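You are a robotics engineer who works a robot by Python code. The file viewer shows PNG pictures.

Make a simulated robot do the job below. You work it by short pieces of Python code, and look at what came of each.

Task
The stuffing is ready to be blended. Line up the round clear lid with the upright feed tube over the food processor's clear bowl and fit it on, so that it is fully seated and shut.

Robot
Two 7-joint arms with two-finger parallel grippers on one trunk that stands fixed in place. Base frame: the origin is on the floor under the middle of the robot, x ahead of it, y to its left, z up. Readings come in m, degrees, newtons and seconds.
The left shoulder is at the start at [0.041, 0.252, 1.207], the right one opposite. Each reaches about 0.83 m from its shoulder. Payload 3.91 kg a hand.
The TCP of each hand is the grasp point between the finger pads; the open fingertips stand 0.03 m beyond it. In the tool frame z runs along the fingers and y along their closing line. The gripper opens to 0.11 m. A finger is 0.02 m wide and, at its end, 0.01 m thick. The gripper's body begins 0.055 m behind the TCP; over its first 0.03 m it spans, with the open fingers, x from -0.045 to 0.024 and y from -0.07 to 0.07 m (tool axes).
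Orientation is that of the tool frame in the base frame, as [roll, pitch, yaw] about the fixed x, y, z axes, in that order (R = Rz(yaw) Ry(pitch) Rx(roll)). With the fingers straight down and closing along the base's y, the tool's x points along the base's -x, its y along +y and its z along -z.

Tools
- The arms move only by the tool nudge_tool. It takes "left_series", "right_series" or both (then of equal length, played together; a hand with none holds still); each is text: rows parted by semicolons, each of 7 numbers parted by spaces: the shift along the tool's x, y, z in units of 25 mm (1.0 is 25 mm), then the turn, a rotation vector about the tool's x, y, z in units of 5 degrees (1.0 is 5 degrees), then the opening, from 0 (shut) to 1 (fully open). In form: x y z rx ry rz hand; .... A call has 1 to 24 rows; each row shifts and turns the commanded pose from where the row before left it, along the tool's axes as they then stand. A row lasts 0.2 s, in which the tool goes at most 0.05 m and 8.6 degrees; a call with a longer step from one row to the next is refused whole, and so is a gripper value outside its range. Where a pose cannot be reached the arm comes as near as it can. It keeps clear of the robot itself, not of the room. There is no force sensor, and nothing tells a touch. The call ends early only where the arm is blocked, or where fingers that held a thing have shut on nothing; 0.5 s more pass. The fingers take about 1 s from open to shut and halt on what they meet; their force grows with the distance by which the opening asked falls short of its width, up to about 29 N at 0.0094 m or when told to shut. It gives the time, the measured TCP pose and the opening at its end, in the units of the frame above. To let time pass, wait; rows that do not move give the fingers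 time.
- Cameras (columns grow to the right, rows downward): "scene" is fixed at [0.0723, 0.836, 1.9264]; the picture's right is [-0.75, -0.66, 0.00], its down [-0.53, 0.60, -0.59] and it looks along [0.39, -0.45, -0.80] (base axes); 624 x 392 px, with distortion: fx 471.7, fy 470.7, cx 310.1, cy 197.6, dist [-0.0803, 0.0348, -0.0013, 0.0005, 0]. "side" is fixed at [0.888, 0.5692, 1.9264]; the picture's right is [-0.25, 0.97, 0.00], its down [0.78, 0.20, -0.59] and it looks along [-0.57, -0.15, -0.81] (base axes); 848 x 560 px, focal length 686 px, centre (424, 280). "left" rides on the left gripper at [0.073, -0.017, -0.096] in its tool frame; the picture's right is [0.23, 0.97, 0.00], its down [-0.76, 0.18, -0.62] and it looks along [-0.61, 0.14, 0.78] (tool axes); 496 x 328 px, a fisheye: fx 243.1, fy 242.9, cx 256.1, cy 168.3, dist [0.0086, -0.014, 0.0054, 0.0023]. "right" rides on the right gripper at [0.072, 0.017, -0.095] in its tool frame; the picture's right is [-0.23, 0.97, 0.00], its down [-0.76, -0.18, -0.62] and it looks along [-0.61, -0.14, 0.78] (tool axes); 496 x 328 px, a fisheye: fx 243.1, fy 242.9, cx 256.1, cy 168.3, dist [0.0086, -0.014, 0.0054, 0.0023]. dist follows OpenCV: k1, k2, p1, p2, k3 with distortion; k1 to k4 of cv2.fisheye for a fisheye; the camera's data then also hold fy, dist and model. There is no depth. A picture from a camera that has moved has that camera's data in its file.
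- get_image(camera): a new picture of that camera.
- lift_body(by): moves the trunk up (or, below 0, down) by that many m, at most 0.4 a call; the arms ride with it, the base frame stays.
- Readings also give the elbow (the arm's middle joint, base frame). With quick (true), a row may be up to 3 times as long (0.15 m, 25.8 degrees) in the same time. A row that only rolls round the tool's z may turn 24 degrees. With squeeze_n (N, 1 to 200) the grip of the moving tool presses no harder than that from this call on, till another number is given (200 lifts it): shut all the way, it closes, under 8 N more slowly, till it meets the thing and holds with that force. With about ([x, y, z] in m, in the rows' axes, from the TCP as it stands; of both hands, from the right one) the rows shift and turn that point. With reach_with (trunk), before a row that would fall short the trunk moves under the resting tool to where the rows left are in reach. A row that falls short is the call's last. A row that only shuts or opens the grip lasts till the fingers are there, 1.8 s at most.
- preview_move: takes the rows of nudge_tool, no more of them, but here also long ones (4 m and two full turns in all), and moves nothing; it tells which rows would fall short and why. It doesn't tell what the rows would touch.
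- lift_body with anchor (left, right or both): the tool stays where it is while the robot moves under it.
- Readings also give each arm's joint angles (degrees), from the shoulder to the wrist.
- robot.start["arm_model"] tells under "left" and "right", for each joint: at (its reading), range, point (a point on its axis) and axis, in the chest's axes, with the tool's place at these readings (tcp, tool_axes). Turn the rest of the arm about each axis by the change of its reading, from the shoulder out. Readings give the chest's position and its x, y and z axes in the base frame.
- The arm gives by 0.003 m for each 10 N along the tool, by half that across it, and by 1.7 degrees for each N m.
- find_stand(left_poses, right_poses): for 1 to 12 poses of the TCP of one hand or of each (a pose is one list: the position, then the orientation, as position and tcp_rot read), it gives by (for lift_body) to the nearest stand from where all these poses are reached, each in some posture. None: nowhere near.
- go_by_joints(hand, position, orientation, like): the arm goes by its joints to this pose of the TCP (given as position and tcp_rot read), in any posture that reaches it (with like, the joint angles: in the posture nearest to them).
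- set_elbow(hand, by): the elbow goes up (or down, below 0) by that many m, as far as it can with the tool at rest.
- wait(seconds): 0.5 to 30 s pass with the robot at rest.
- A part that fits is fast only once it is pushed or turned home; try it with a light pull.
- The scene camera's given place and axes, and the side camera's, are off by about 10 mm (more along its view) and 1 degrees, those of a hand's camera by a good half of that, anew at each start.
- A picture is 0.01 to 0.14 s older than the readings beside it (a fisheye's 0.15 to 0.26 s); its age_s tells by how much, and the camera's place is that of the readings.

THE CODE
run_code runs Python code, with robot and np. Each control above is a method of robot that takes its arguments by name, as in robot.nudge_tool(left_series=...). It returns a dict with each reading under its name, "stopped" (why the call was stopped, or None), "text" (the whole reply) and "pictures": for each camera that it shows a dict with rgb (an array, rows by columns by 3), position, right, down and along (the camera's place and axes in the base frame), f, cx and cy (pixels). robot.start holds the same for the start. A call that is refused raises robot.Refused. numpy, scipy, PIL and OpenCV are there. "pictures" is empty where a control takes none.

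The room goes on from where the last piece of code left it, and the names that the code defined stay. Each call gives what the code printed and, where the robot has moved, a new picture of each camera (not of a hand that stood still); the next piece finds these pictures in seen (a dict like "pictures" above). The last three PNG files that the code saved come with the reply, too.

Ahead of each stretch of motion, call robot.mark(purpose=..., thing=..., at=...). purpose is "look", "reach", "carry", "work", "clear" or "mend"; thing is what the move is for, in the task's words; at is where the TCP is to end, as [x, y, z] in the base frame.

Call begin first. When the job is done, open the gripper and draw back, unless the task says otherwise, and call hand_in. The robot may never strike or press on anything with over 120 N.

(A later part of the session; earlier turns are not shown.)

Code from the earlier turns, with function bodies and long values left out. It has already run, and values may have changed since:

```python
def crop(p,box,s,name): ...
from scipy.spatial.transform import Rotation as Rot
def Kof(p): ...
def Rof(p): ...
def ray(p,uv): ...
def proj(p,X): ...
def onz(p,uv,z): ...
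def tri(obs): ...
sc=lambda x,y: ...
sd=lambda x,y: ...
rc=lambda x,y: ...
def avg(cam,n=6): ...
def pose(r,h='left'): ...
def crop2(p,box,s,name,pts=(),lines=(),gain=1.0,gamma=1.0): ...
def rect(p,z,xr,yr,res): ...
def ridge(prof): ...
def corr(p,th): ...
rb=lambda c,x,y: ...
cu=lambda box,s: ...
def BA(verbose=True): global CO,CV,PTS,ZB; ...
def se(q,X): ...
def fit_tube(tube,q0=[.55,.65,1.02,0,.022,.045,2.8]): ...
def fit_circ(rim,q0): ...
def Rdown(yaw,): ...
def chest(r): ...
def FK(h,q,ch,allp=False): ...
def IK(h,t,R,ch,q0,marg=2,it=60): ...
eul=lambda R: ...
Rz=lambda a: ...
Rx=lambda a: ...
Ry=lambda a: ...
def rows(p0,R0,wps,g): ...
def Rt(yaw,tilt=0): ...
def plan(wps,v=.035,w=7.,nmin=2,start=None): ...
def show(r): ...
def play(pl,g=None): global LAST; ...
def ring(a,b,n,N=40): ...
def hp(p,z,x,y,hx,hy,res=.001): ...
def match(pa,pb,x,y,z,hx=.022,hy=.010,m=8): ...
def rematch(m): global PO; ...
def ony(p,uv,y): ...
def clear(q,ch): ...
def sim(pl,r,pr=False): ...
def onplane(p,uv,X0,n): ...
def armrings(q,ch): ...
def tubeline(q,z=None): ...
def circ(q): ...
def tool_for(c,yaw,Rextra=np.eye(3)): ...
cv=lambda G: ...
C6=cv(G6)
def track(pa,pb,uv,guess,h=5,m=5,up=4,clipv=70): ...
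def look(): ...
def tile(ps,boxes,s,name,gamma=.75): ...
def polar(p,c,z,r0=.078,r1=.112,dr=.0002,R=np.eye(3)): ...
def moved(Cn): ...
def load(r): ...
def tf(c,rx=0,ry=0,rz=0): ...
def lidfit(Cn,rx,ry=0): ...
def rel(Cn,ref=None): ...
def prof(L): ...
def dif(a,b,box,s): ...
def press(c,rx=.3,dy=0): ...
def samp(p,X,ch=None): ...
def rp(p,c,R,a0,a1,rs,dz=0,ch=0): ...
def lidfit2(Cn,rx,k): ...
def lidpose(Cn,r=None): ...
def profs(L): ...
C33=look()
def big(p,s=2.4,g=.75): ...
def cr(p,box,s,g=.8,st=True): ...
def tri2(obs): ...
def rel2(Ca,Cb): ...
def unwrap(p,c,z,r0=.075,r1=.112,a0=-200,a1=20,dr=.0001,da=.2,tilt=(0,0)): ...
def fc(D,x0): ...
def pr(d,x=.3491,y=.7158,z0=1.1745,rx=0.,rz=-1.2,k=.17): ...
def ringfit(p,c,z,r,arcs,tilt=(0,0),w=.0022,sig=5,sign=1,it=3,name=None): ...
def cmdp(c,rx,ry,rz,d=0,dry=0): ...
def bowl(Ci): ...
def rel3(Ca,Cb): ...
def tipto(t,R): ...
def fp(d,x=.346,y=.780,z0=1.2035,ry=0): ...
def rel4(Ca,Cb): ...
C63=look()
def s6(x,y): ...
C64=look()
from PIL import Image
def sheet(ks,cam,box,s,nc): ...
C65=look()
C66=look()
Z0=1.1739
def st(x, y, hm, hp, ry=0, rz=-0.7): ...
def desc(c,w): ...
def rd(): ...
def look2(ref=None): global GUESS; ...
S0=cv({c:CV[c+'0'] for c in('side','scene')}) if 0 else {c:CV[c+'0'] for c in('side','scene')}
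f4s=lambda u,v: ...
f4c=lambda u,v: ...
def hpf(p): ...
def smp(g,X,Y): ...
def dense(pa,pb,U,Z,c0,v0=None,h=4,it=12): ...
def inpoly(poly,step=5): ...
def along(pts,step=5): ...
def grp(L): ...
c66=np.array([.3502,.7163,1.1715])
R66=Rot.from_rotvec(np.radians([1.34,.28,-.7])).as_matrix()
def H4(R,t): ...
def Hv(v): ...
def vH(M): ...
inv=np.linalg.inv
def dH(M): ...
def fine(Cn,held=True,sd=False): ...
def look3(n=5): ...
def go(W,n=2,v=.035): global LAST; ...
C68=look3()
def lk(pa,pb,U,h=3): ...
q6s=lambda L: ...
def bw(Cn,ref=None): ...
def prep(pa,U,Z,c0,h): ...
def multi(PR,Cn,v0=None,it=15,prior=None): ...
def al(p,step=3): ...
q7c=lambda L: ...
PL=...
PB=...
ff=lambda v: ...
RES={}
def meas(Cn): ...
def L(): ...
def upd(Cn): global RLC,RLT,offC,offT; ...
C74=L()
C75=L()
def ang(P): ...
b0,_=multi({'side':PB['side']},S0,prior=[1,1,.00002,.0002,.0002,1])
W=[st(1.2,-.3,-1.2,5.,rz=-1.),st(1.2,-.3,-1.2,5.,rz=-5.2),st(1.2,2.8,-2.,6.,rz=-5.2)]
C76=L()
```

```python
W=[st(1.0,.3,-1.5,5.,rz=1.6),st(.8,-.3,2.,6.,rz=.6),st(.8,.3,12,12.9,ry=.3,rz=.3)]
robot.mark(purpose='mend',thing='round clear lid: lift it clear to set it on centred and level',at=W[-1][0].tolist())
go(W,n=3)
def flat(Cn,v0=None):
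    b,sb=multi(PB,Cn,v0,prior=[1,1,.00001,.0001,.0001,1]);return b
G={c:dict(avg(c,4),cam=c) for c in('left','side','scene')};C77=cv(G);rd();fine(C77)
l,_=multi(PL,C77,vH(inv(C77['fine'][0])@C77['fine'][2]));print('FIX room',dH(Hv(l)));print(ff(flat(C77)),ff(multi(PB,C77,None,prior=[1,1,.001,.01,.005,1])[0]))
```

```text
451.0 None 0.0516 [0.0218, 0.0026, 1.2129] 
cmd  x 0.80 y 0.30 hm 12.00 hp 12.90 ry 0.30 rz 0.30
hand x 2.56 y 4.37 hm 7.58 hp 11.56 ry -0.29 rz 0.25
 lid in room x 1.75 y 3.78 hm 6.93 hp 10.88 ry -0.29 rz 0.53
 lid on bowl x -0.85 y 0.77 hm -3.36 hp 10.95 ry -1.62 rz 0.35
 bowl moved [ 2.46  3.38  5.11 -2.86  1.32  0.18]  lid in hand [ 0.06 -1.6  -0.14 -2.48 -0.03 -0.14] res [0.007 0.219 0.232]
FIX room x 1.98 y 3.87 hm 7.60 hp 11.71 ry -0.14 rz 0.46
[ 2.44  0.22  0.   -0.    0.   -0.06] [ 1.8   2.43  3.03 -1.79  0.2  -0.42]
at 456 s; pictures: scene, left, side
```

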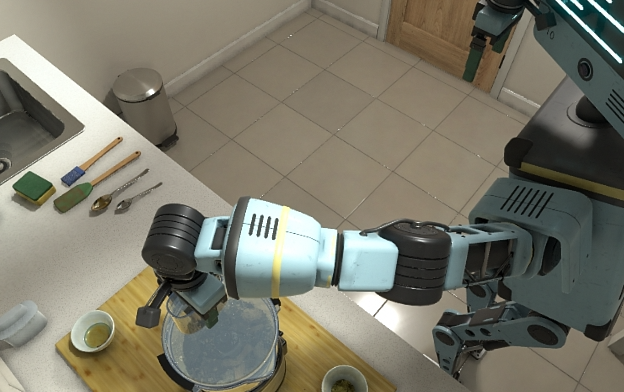

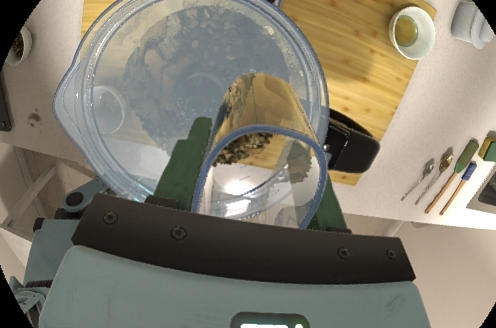

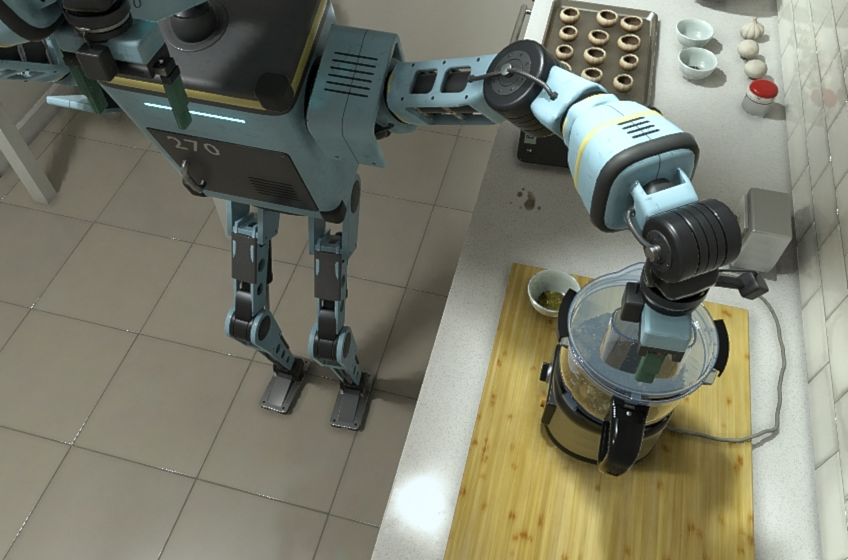

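```python
W=[st(.6,.2,1.2,3.8,ry=.3,rz=.3)]
robot.mark(purpose='mend',thing="food processor's clear bowl: let it stand flat again",at=W[-1][0].tolist())
go(W,n=7);C78=L();bw(C78)
```

```text
458.8 None 0.0516 [0.0223, -0.0006, 1.2127] 
cmd  x 0.60 y 0.20 hm 1.20 hp 3.80 ry 0.30 rz 0.30
hand x 1.83 y -0.85 hm 1.53 hp 2.56 ry 0.30 rz 0.57
 lid in room x 0.23 y -0.45 hm 1.27 hp 1.57 ry 0.26 rz 0.58
 lid on bowl x -0.82 y 0.18 hm -0.78 hp 1.07 ry -0.09 rz 0.56
 bowl moved [ 1.03 -0.54  1.27 -0.43  0.35  0.02]  lid in hand [ 0.07 -1.58 -0.14 -2.54 -0.11 -0.4 ] res [0.008 0.203 0.142]
 FIX room x 0.22 y 0.11 hm 0.83 hp 1.90 ry 0.14 rz 0.64 
 FIX rel  x -0.81 y 0.46 hm -0.77 hp 2.11 ry -0.10 rz 0.72 
 FIX bowl [ 1.02 -0.26  0.69 -0.5   0.24 -0.08]
 side px {'handle': [-0.18, 0.73], 'hend': [-0.35, 0.39], 'ledge-': [-0.82, 0.16], 'ledge+': [-0.52, 0.8], 'lock': [-0.67, 0.06], 'base': [0.18, 0.07], 'fixed': [0.02, 0.07]}
at 464 s; pictures: scene, left, side, a.png
```

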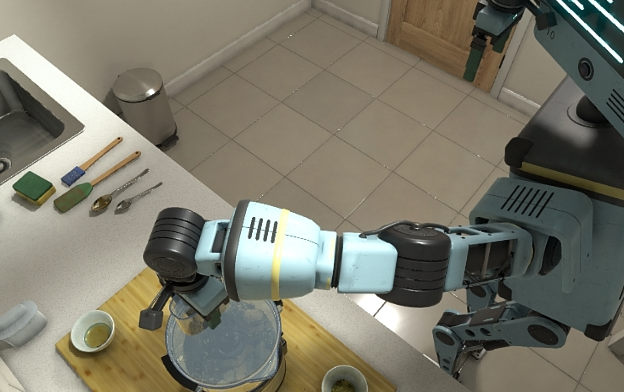

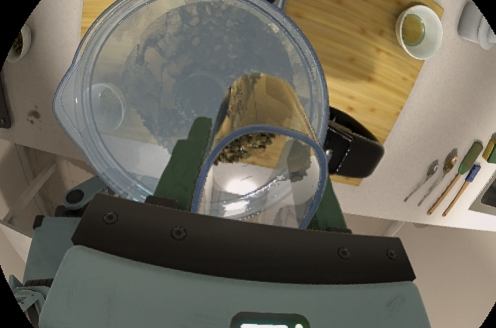

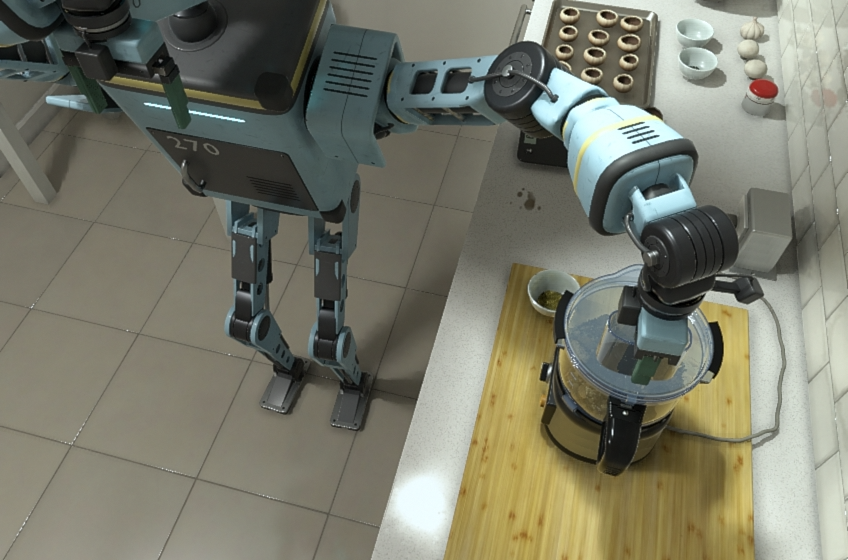

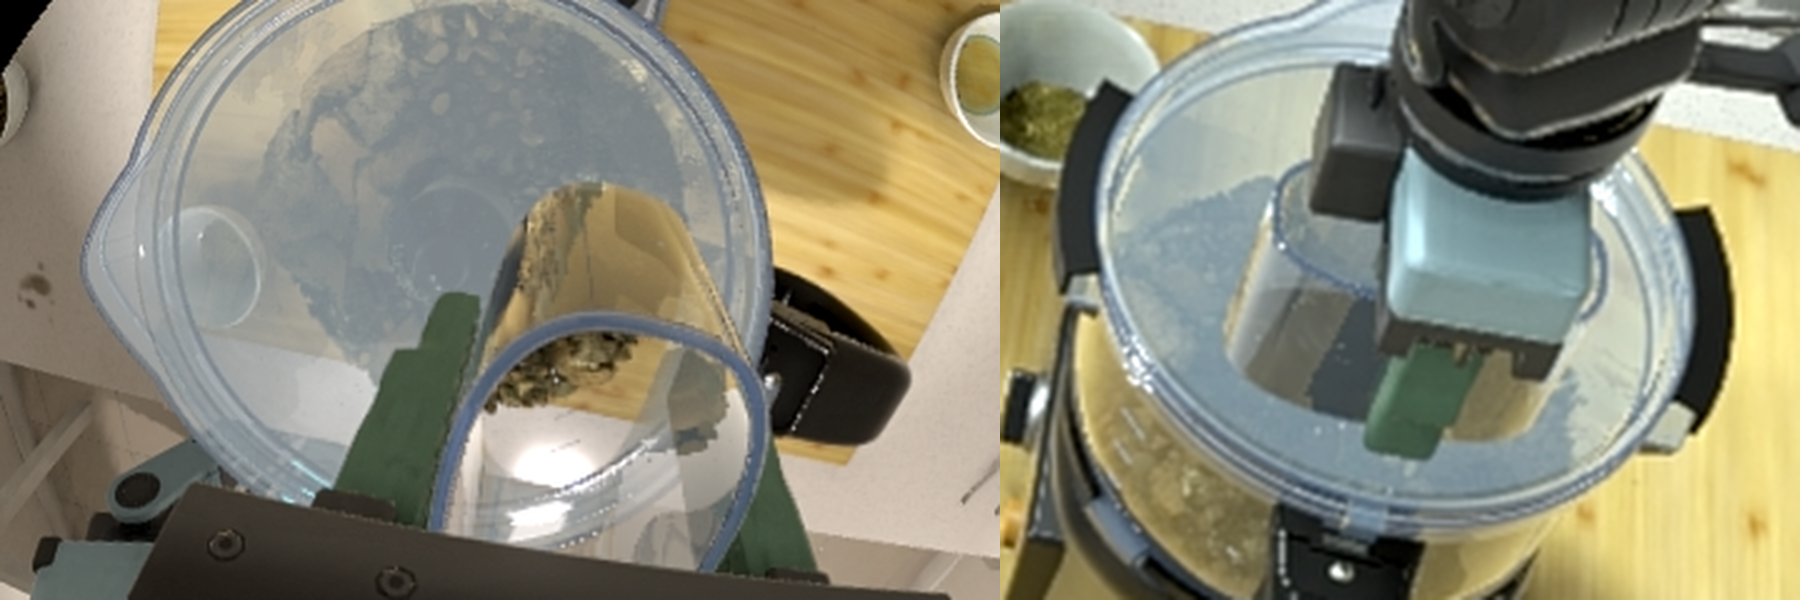

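```python
upd(C78)
W=[st(1.7,.4,4.6,6.3,ry=.6,rz=.1)]
robot.mark(purpose='carry',thing='round clear lid: centred and level over the bowl',at=W[-1][0].tolist())
go(W,n=3);C79=L();bw(C79);print(ff(flat(C79,C79['lb'][1]*[1,1,0,0,0,1])))
Image.fromarray(np.hstack([cr(C['side'],(535,330,690,480),6,.7) for C in(C68,C79)])).save('b.png')
```

```text
466.0 None 0.0516 [0.0222, -0.0004, 1.2127] 
cmd  x 1.70 y 0.40 hm 4.60 hp 6.30 ry 0.60 rz 0.10
hand x 0.49 y -0.05 hm 4.99 hp 4.58 ry 0.76 rz 0.41
 lid in room x 0.40 y 0.23 hm 3.74 hp 3.62 ry 0.90 rz 0.33
 lid on bowl x -0.57 y 1.42 hm 4.29 hp 1.82 ry 0.53 rz 0.46
 bowl moved [ 0.92 -1.28  0.6   0.65  0.37 -0.13]  lid in hand [ 0.03 -1.49 -0.01 -2.61 -0.13 -0.56] res [0.008 0.237 0.168]
 FIX room x 0.62 y 0.57 hm 3.41 hp 4.21 ry 0.82 rz 0.57 
 FIX rel  x 0.01 y 1.28 hm 3.47 hp 3.93 ry 0.80 rz 0.74 
 FIX bowl [ 0.61 -0.72  0.11  0.09  0.03 -0.17]
 side px {'handle': [-0.88, 0.4], 'hend': [-0.73, 0.4], 'ledge-': [-0.55, 0.45], 'ledge+': [-0.8, 0.47], 'lock': [-0.61, 0.31], 'base': [0.2, 0.08], 'fixed': [0.02, 0.11]}
[ 0.56 -0.62  0.    0.   -0.   -0.17]
at 471 s; pictures: scene, side, a.png, b.png
```

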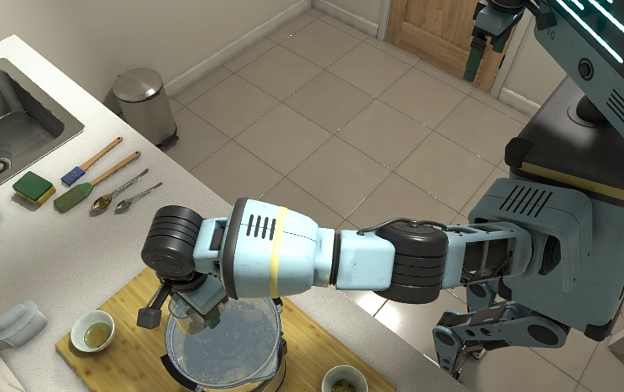

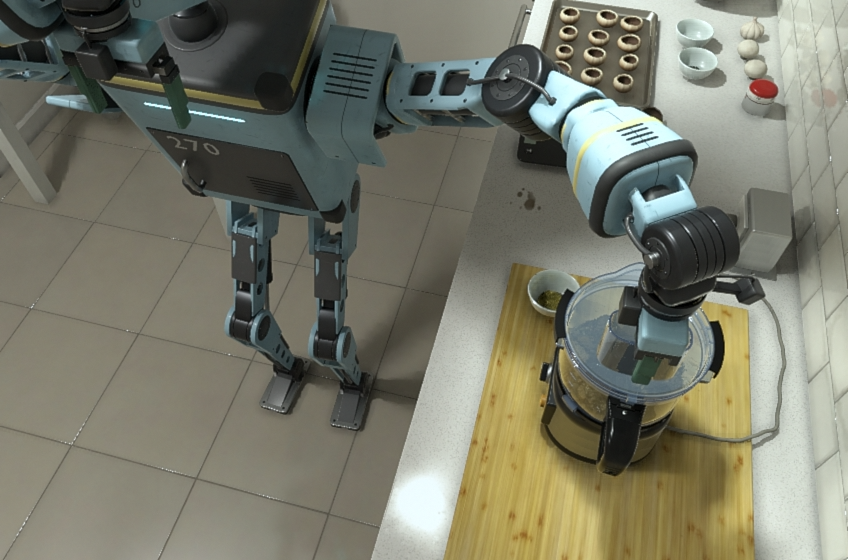

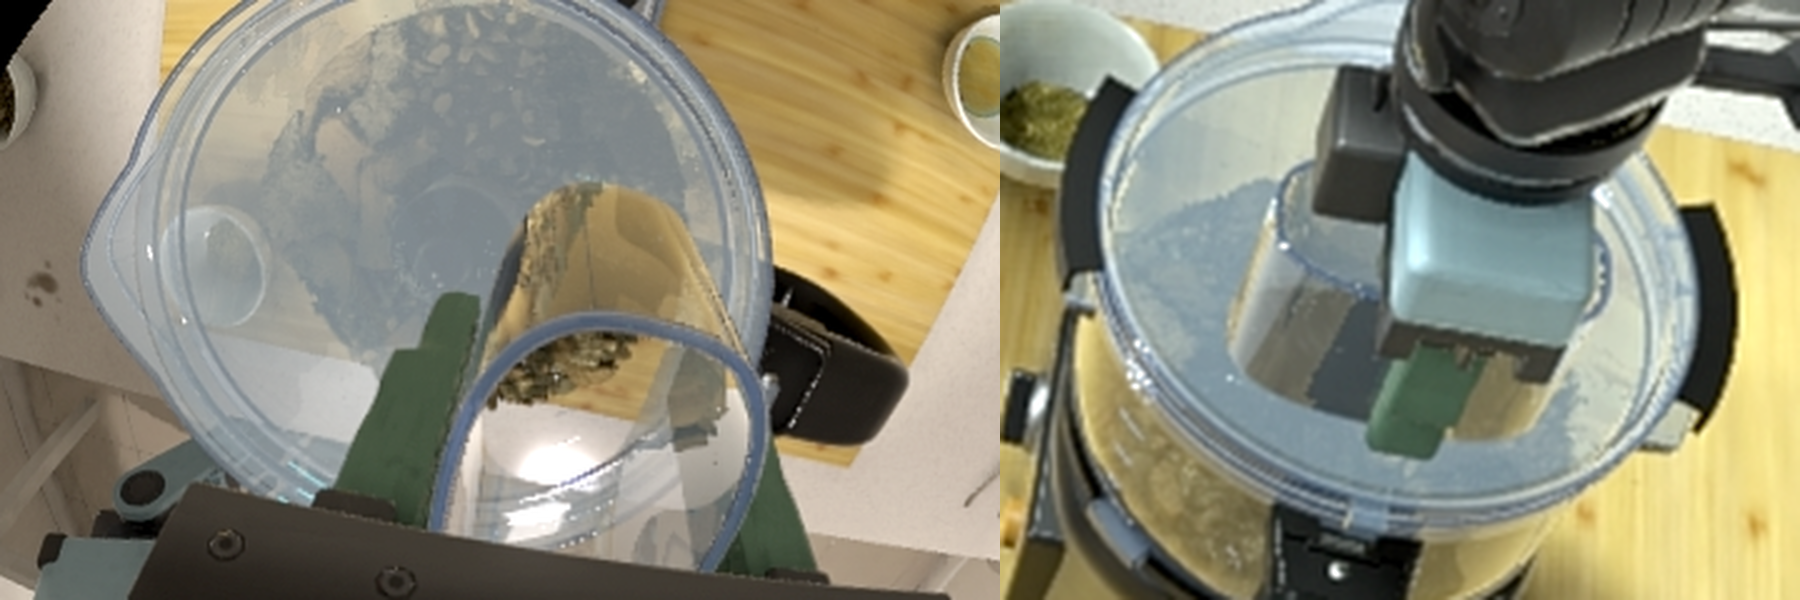

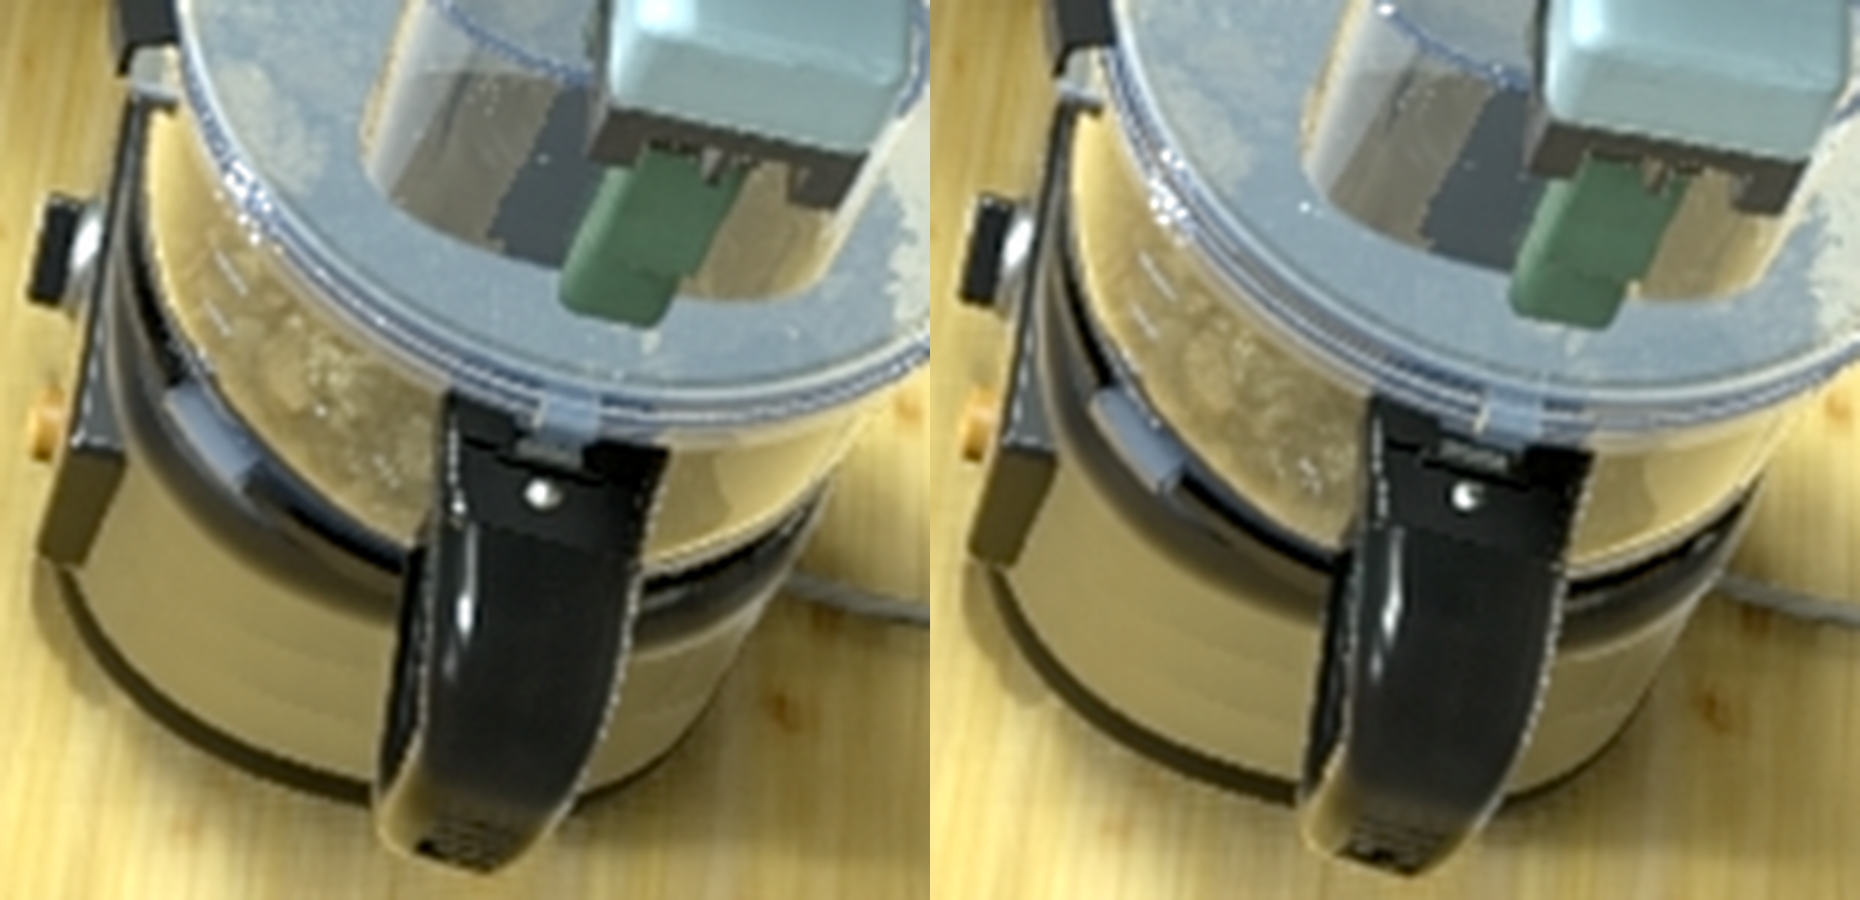

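```python
LP={'side':grp([(al(q6s([(185,258),(160,247),(128,300)]),2),1.169),(al(q6s([(97,385),(88,420),(84,470),(88,535)]),2),1.163),(al(q6s([(1030,447),(1062,445),(1088,520),(1099,600),(1090,690),(1060,745)]),2),1.173),
 (al(q6s([(445,372),(405,405),(393,455),(410,500),(470,540),(520,563)])),1.243),(al(q6s([(885,505),(886,550),(868,595)])),1.243),(al(q6s([(345,690),(410,730),(490,752)])),1.172)]),
 'scene':grp([(al(q7c([(140,700),(113,710),(130,775),(185,850),(260,912),(310,935)]),2),1.173),(al(q7c([(192,320),(186,360),(215,415),(270,442),(320,435)])),1.243),(al(q7c([(290,548),(335,558),(385,540)])),1.172)])}
BP={'side':grp([(al(q6s([(412,915),(410,935),(405,970),(385,1010)])),1.155),(al(q6s([(634,955),(622,990),(612,1020)])),1.155),(q6s([(513,973)]),1.158),(al(np.array([(603,424),(601,440),(598,452),(599,465),(606,473),(616,475),(624,471),(632,460),(638,447),(641,432),(641,423.)])),1.12),(al(q6s([(150,885),(180,930),(215,965)])),1.07),(q6s([(200,750),(185,790)]),1.11)]),
 'scene':grp([(q7c([(u,v) for u in range(300,880,28) for v in range(400,860,28) if np.hypot(u-580,v-600)<290 and (u>570 or v>600) and np.hypot(u-590,v-610)>110]),1.12)])}
def mk(PP,Cr,v,h=2):
    o={};M=Hv(v)
    for c,(U,Z) in PP.items():
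        X=onz(C66[c],U,Z)@M[:3,:3].T+M[:3,3];o[c]=prep(Cr[c],proj(Cr[c],X),X[:,2],c66,h)
    return o
def num(M):
    M=M@H4(R66,c66);c=M[:3,3];w=Rot.from_matrix(M[:3,:3]).as_rotvec()
    return np.array([(c[0]-.0135*w[1]-.3502)*1e3,(c[1]+.0135*w[0]-.7166)*1e3,(c[2]-Z0)*1e3-104*w[0],(c[2]-Z0)*1e3+104*w[0],np.degrees(w[1]),np.degrees(w[2])])
for k in range(71,80):
    if k!=77:RES[k]=globals()['C%d'%k]['lb']
FP=[1,1,.00001,.0001,.0001,1]
P0=mk(LP,C66,np.zeros(6));B0=mk(BP,C65,np.zeros(6));REF=[]
for k in(7,14,32,39,41,48,55,65,68,79):
    C=globals()['C%d'%k];l=multi(P0,C,RES[k][0],it=10)[0];b=multi(B0,C,RES[k][1]*[1,1,0,0,0,1],it=10,prior=FP)[0];REF.append((mk(LP,C,l),l,mk(BP,C,b),b))
def mr(C,l0,b0):
    ls=[vH(Hv(multi(pl_,C,vH(Hv(l0)@inv(Hv(l))),it=8)[0])@Hv(l)) for pl_,l,pb_,b in REF]
    bs=[vH(Hv(multi(pb_,C,vH(Hv(b0*[1,1,0,0,0,1])@inv(Hv(b))),it=8,prior=FP)[0])@Hv(b)) for pl_,l,pb_,b in REF]
    return np.mean(ls,0),np.mean(bs,0)
MR={}
import time;t0=time.time()
for k in(7,8,9,47,48,49,52,53,54,55,56,63,65,66,68,69,73,0,12,14,15,17,18,24,25,27,32,33,35,38,39,0,40,41,42,43,44,45,46,79):
    if not k:print();continue
    l,b=MR[k]=mr(globals()['C%d'%k],*RES[k]);print(k,'rel',num(inv(Hv(b))@Hv(l)).round(2),'bowl',ff(b)[[0,1,5]])
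print(time.time()-t0)
```

```text
7 rel [-0.7  -0.1  -5.03 -0.05  0.48 -0.47] bowl [0.64 0.12 0.18]
8 rel [-0.76 -0.05 -5.87  0.    0.62 -0.39] bowl [0.69 0.4  0.32]
9 rel [-0.9   0.09 -5.39 -0.06  0.32 -0.26] bowl [0.84 0.8  0.53]
47 rel [-0.18 -0.2  -3.13  0.06 -0.21 -1.32] bowl [-0.2  -1.47  0.18]
48 rel [-0.32 -0.2  -3.22  0.16  0.02 -1.1 ] bowl [-0.21 -1.44  0.2 ]
49 rel [-0.46 -0.26 -3.7   1.17 -0.08 -0.97] bowl [-0.19 -1.37  0.2 ]
52 rel [-0.43 -0.08 -6.66  0.06  0.25 -0.94] bowl [-0.2  -0.02  0.2 ]
53 rel [-0.49 -0.01 -6.65  0.72 -0.   -0.81] bowl [-0.15  0.04  0.35]
54 rel [-0.48 -0.07 -6.22  0.29 -0.02 -0.66] bowl [-0.14  0.16  0.39]
55 rel [-0.52 -0.12 -4.99  0.19 -0.02 -0.74] bowl [-0.1   0.22  0.38]
56 rel [-0.75 -0.05 -5.26 -0.4   0.25 -0.85] bowl [-0.12  0.06  0.45]
63 rel [-0.43 -0.09 -4.97 -0.23  0.22 -0.89] bowl [ 0.   -0.02  0.02]
65 rel [-0.43 -0.05 -5.05  0.03  0.27 -0.79] bowl [ 0.    0.06 -0.01]
66 rel [-0.25 -0.1  -4.86  0.03  0.28 -0.77] bowl [0.17 0.12 0.06]
68 rel [-0.22 -0.19 -1.24  2.64  0.01 -0.38] bowl [-0.03  0.41 -0.12]
69 rel [-0.29 -0.18 -1.01  1.7   0.06 -0.35] bowl [-0.02  0.5  -0.11]
73 rel [-0.09  0.1  -3.81  0.26  0.5  -0.38] bowl [ 0.47  0.18 -0.35]

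12 rel [-0.41  0.9   0.06 -3.13  0.46 -0.25] bowl [0.69 0.35 0.37]
14 rel [-0.7   0.85  0.83 -3.32  0.19 -0.37] bowl [ 0.69 -0.23  0.19]
15 rel [-0.88  0.83  0.43 -3.31 -0.19 -0.56] bowl [ 0.56 -0.47  0.19]
17 rel [-1.06  0.8  -0.83 -6.13  0.82 -0.9 ] bowl [ 0.19 -0.94  0.12]
18 rel [-0.89  0.86 -0.11 -6.02  0.14 -0.7 ] bowl [ 0.14 -0.81  0.05]
24 rel [-0.97  0.81 -0.71 -6.38  0.63 -0.45] bowl [-0.62 -1.03 -0.06]
25 rel [-0.95  0.74 -0.39 -5.84 -0.18 -0.51] bowl [-0.71 -1.17 -0.14]
27 rel [-1.17  0.68 -0.55 -4.77  0.04 -0.84] bowl [-0.63 -1.39 -0.23]
32 rel [-0.89  0.66 -0.63 -4.16  0.46 -1.23] bowl [-1.04 -1.24 -0.13]
33 rel [-0.76  0.62 -0.76 -4.11  0.42 -1.19] bowl [-1.06 -1.17 -0.13]
35 rel [-0.53  0.83 -0.76 -4.77  0.28 -1.11] bowl [-0.97 -1.23 -0.06]
38 rel [-0.74  0.82 -0.84 -4.38  0.29 -1.12] bowl [-0.81 -1.62 -0.15]
39 rel [-0.8   0.83 -0.69 -4.35  0.3  -1.15] bowl [-0.8  -1.66 -0.16]

40 rel [-0.83  1.    1.04  1.24  0.49 -0.82] bowl [-0.78 -1.59 -0.18]
41 rel [-1.53  0.37 -0.82  0.27  0.35 -1.4 ] bowl [-0.87 -1.69 -0.15]
42 rel [-1.4   0.26 -0.71 -0.08  0.42 -1.43] bowl [-0.88 -1.7  -0.16]
43 rel [-1.38  0.22 -0.84 -0.13  0.05 -1.46] bowl [-0.89 -1.71 -0.2 ]
44 rel [-1.35  0.31 -1.03  0.61 -1.45 -1.5 ] bowl [-0.91 -1.78 -0.19]
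45 rel [-1.22  0.12 -0.72  0.83 -1.8  -1.4 ] bowl [-0.44 -1.55  0.06]
46 rel [ 0.04  0.33  0.7   0.95 -1.89 -1.41] bowl [-0.23 -1.52  0.15]
79 rel [-0.33  1.19  3.19  4.05  0.94  0.61] bowl [ 0.67 -0.65 -0.04]
27.848740816116333
at 471 s; pictures: none, as the robot has not moved
```

```python
def L2(flatb=True):
    G={c:dict(avg(c,4),cam=c) for c in('left','side','scene')};Cn=cv(G);rd();fine(Cn)
    Wm,Bm,Lm=Cn['fine'];l0=multi(P0,Cn,vH(inv(Wm)@Lm))[0];bf=multi(PB,Cn,BL,prior=[1,1,.001,.01,.005,1])[0];l,b=mr(Cn,l0,bf);Cn['lb']=(l,b)
    print(' FIX room',num(Hv(l)).round(2),'\n OFF centre',(num(inv(Hv(b))@Hv(l))-[-.6,.35,-.75,0,.3,.4]).round(2),'bowl',ff(b)[[0,1,5]],'free',ff(bf))
    Image.fromarray(np.hstack([cr(Cn['left'],(20,0,420,240),2.5),cr(Cn['side'],(540,270,740,420),4)])).save('a.png');return Cn
BL=MR[79][1];upd(C79);rd()
W=[st(1.6,-.3,.8,2.0,ry=.4,rz=-.1)]
robot.mark(purpose='carry',thing='round clear lid: centred and level over the bowl',at=W[-1][0].tolist())
go(W,n=3);C80=L2()
```

```text
cmd  x 1.65 y 0.46 hm 4.87 hp 6.30 ry 0.58 rz -0.06
hand x 0.44 y 0.02 hm 5.26 hp 4.58 ry 0.74 rz 0.26
472.7 None 0.0516 [0.0223, -0.0002, 1.2127] 
cmd  x 1.60 y -0.30 hm 0.80 hp 2.00 ry 0.40 rz -0.10
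hand x 1.07 y -0.13 hm 0.82 hp 1.96 ry 0.85 rz 0.06
 lid in room x 0.40 y 0.38 hm -0.26 hp 1.10 ry 0.85 rz 0.14
 lid on bowl x -0.48 y 1.59 hm 0.17 hp -0.06 ry 0.59 rz 0.24
 bowl moved [ 0.86 -1.29  0.35  0.44  0.27 -0.11]  lid in hand [ 0.04 -1.54 -0.11 -2.55 -0.09 -0.44] res [0.007 0.196 0.176]
 FIX room [ 0.31  0.63 -0.54  1.31  0.89  0.29] 
 OFF centre [ 0.29  0.83  0.21  1.31  0.59 -0.04] bowl [ 0.62 -0.55 -0.07] free [ 0.73 -0.8   0.44  0.22  0.17 -0.19]
at 478 s; pictures: scene, left, side, a.png
```

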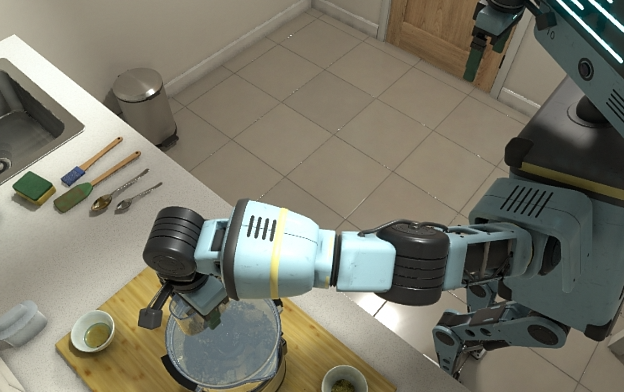

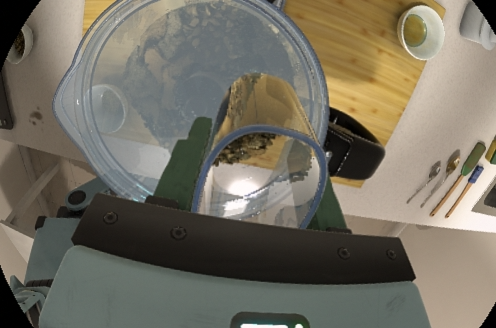

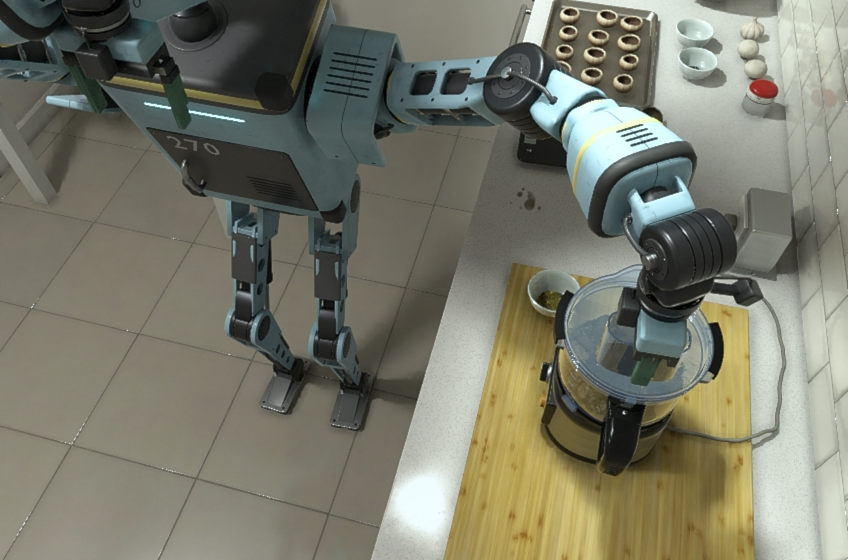

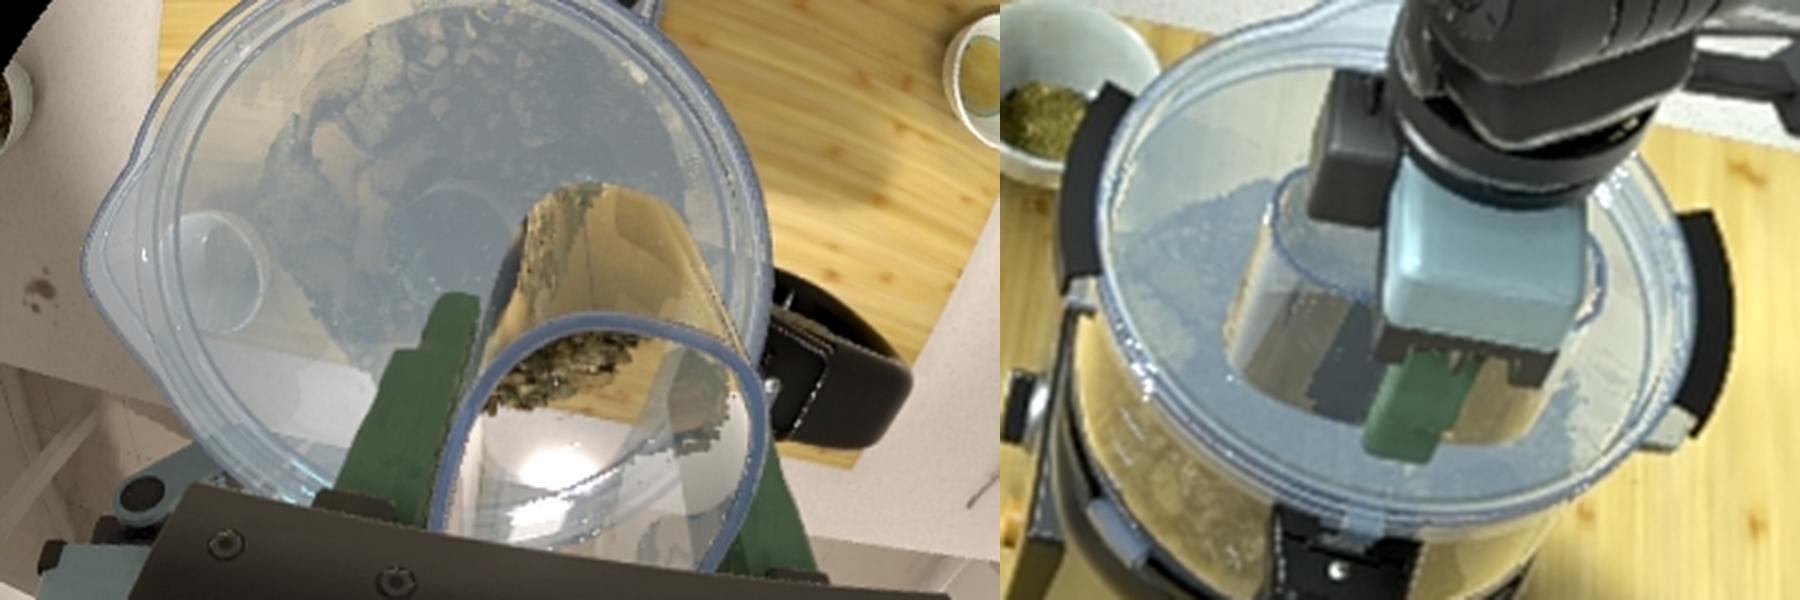

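```python
go([st(1.5,-1.2,2.4,2.9,ry=.3,rz=-.1)],n=2);C81=L2()
```

```text
482.7 None 0.0516 [0.0221, -0.0001, 1.2127] 
cmd  x 1.50 y -1.20 hm 2.40 hp 2.90 ry 0.30 rz -0.10
hand x 1.71 y 0.27 hm 2.07 hp 1.80 ry 0.24 rz 0.04
 lid in room x 0.94 y -0.05 hm 1.41 hp 1.48 ry 0.47 rz 0.19
 lid on bowl x -0.06 y 1.14 hm 1.87 hp -0.08 ry 0.11 rz 0.31
 bowl moved [ 0.97 -1.29  0.53  0.55  0.36 -0.13]  lid in hand [ 0.06 -1.55 -0.1  -2.56 -0.1  -0.43] res [0.006 0.225 0.158]
 FIX room [0.86 0.29 1.36 1.87 0.47 0.27] 
 OFF centre [ 0.81  0.45  2.11  1.87  0.17 -0.04] bowl [ 0.65 -0.51 -0.09] free [ 0.65 -0.74  0.29  0.21  0.11 -0.21]
at 488 s; pictures: scene, side, a.png
```

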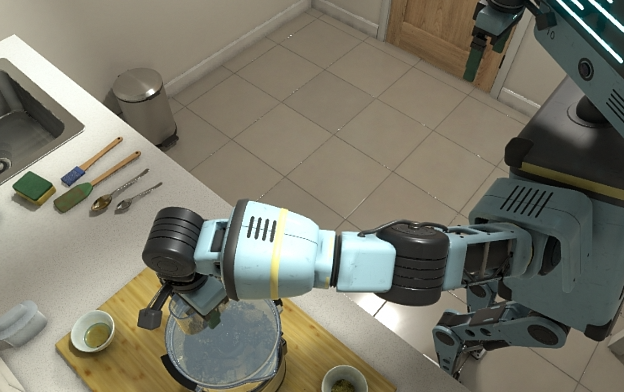

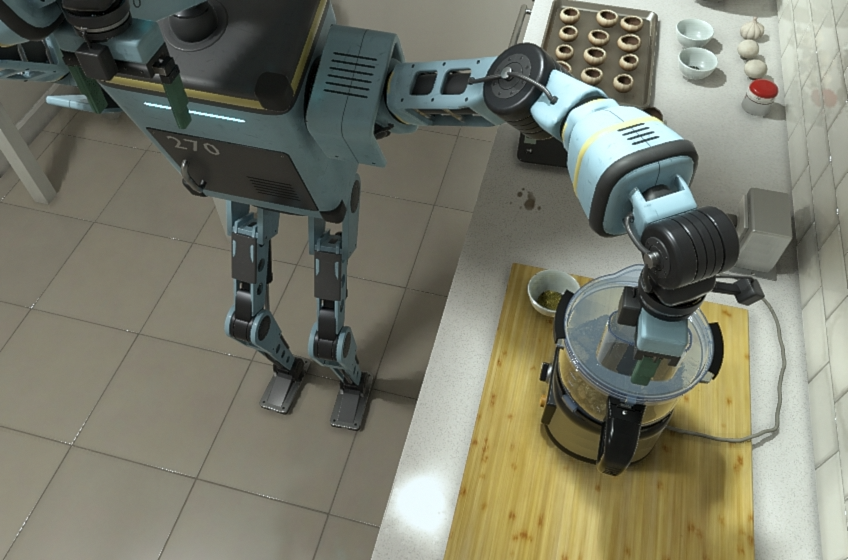

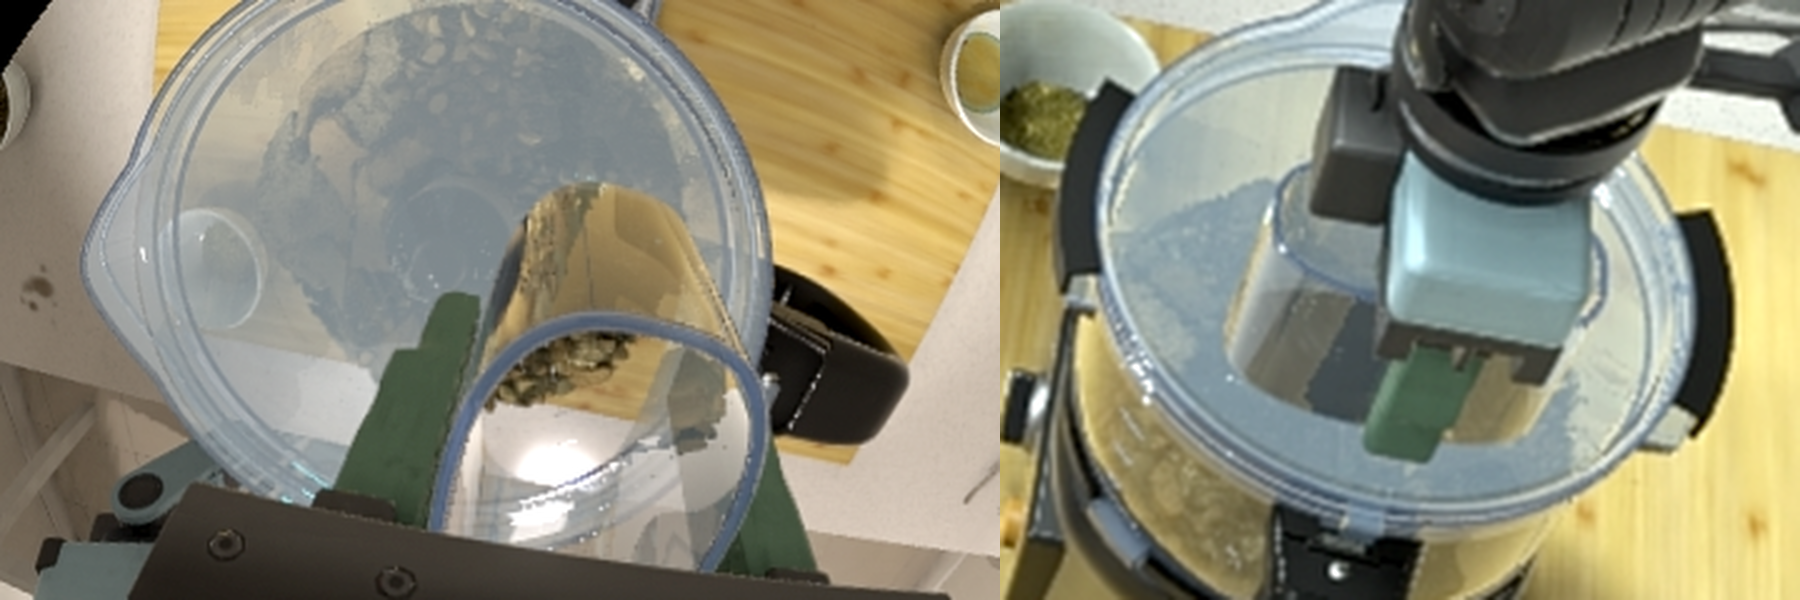

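```python
go([st(1.1,-1.75,1.2,1.85,ry=.3,rz=-.1)],n=2);C82=L2()
```

```text
492.7 None 0.0516 [0.0223, -0.0001, 1.2127] 
cmd  x 1.10 y -1.75 hm 1.20 hp 1.85 ry 0.30 rz -0.10
hand x 0.41 y 0.15 hm 0.67 hp 0.40 ry 0.24 rz -0.06
 lid in room x 0.81 y -0.34 hm 0.18 hp 0.19 ry 0.40 rz 0.20
 lid on bowl x 0.09 y 0.85 hm 0.72 hp -0.97 ry 0.21 rz 0.31
 bowl moved [ 0.71 -1.28  0.3   0.47  0.19 -0.11]  lid in hand [ 0.08 -1.6  -0.14 -2.55 -0.09 -0.38] res [0.007 0.219 0.16 ]
 FIX room [ 0.76  0.03 -0.07  0.42  0.44  0.26] 
 OFF centre [ 0.74  0.18  0.68  0.42  0.14 -0.06] bowl [ 0.62 -0.5  -0.08] free [ 0.76 -0.68  0.46  0.15  0.14 -0.2 ]
at 493 s; pictures: scene, side, a.png
```

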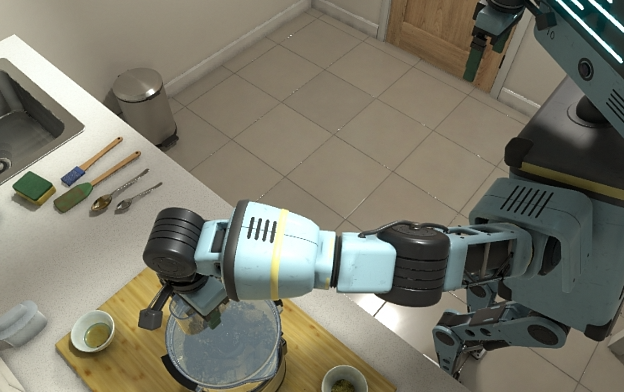

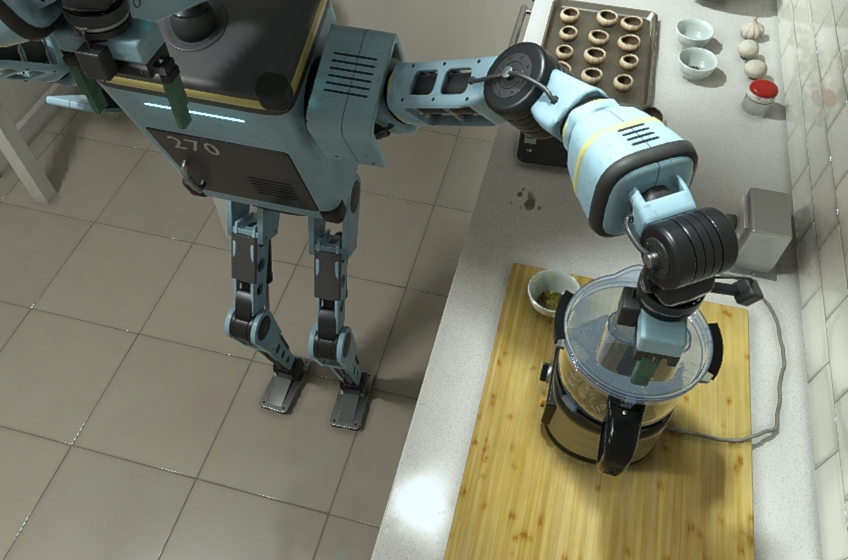

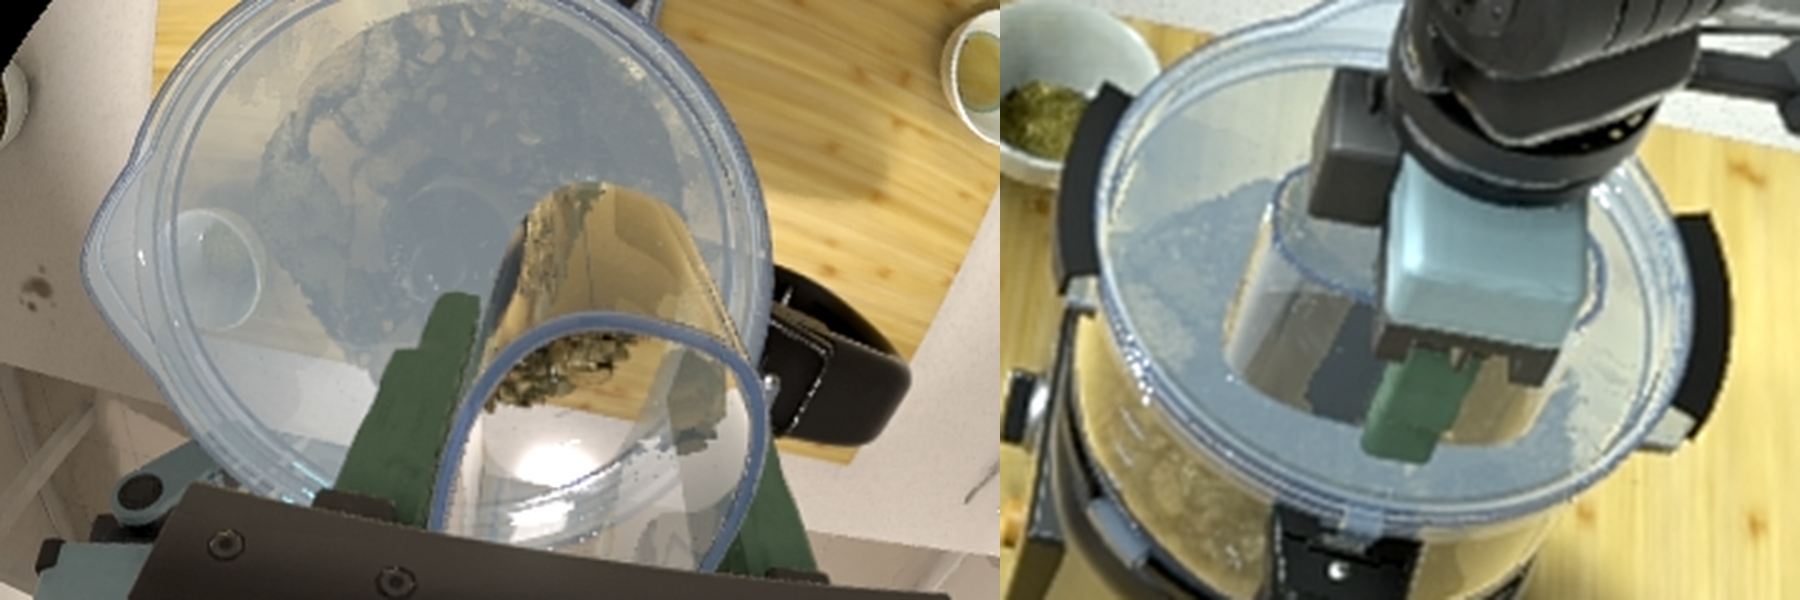

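```python
go([st(.4,-2.0,1.35,2.1,ry=.3,rz=-.1)],n=2);C83=L2()
```

```text
493.9 None 0.0516 [0.0222, -0.0002, 1.2127] 
cmd  x 0.40 y -2.00 hm 1.35 hp 2.10 ry 0.30 rz -0.10
hand x 1.81 y -1.25 hm 2.27 hp 2.00 ry 0.24 rz -0.06
 lid in room x 0.30 y -0.66 hm 0.72 hp 0.43 ry 0.39 rz 0.09
 lid on bowl x -0.46 y 0.55 hm 1.72 hp -1.60 ry 0.15 rz 0.21
 bowl moved [ 0.75 -1.37  0.5   0.83  0.23 -0.12]  lid in hand [ 0.05 -1.59 -0.08 -2.62 -0.11 -0.48] res [0.007 0.238 0.117]
 FIX room [ 0.11 -0.39  0.18  0.7   0.5   0.29] 
 OFF centre [ 0.13 -0.3   0.93  0.7   0.2  -0.  ] bowl [ 0.58 -0.44 -0.11] free [ 0.61 -0.66  0.28  0.12  0.21 -0.18]
at 494 s; pictures: scene, side, a.png
```

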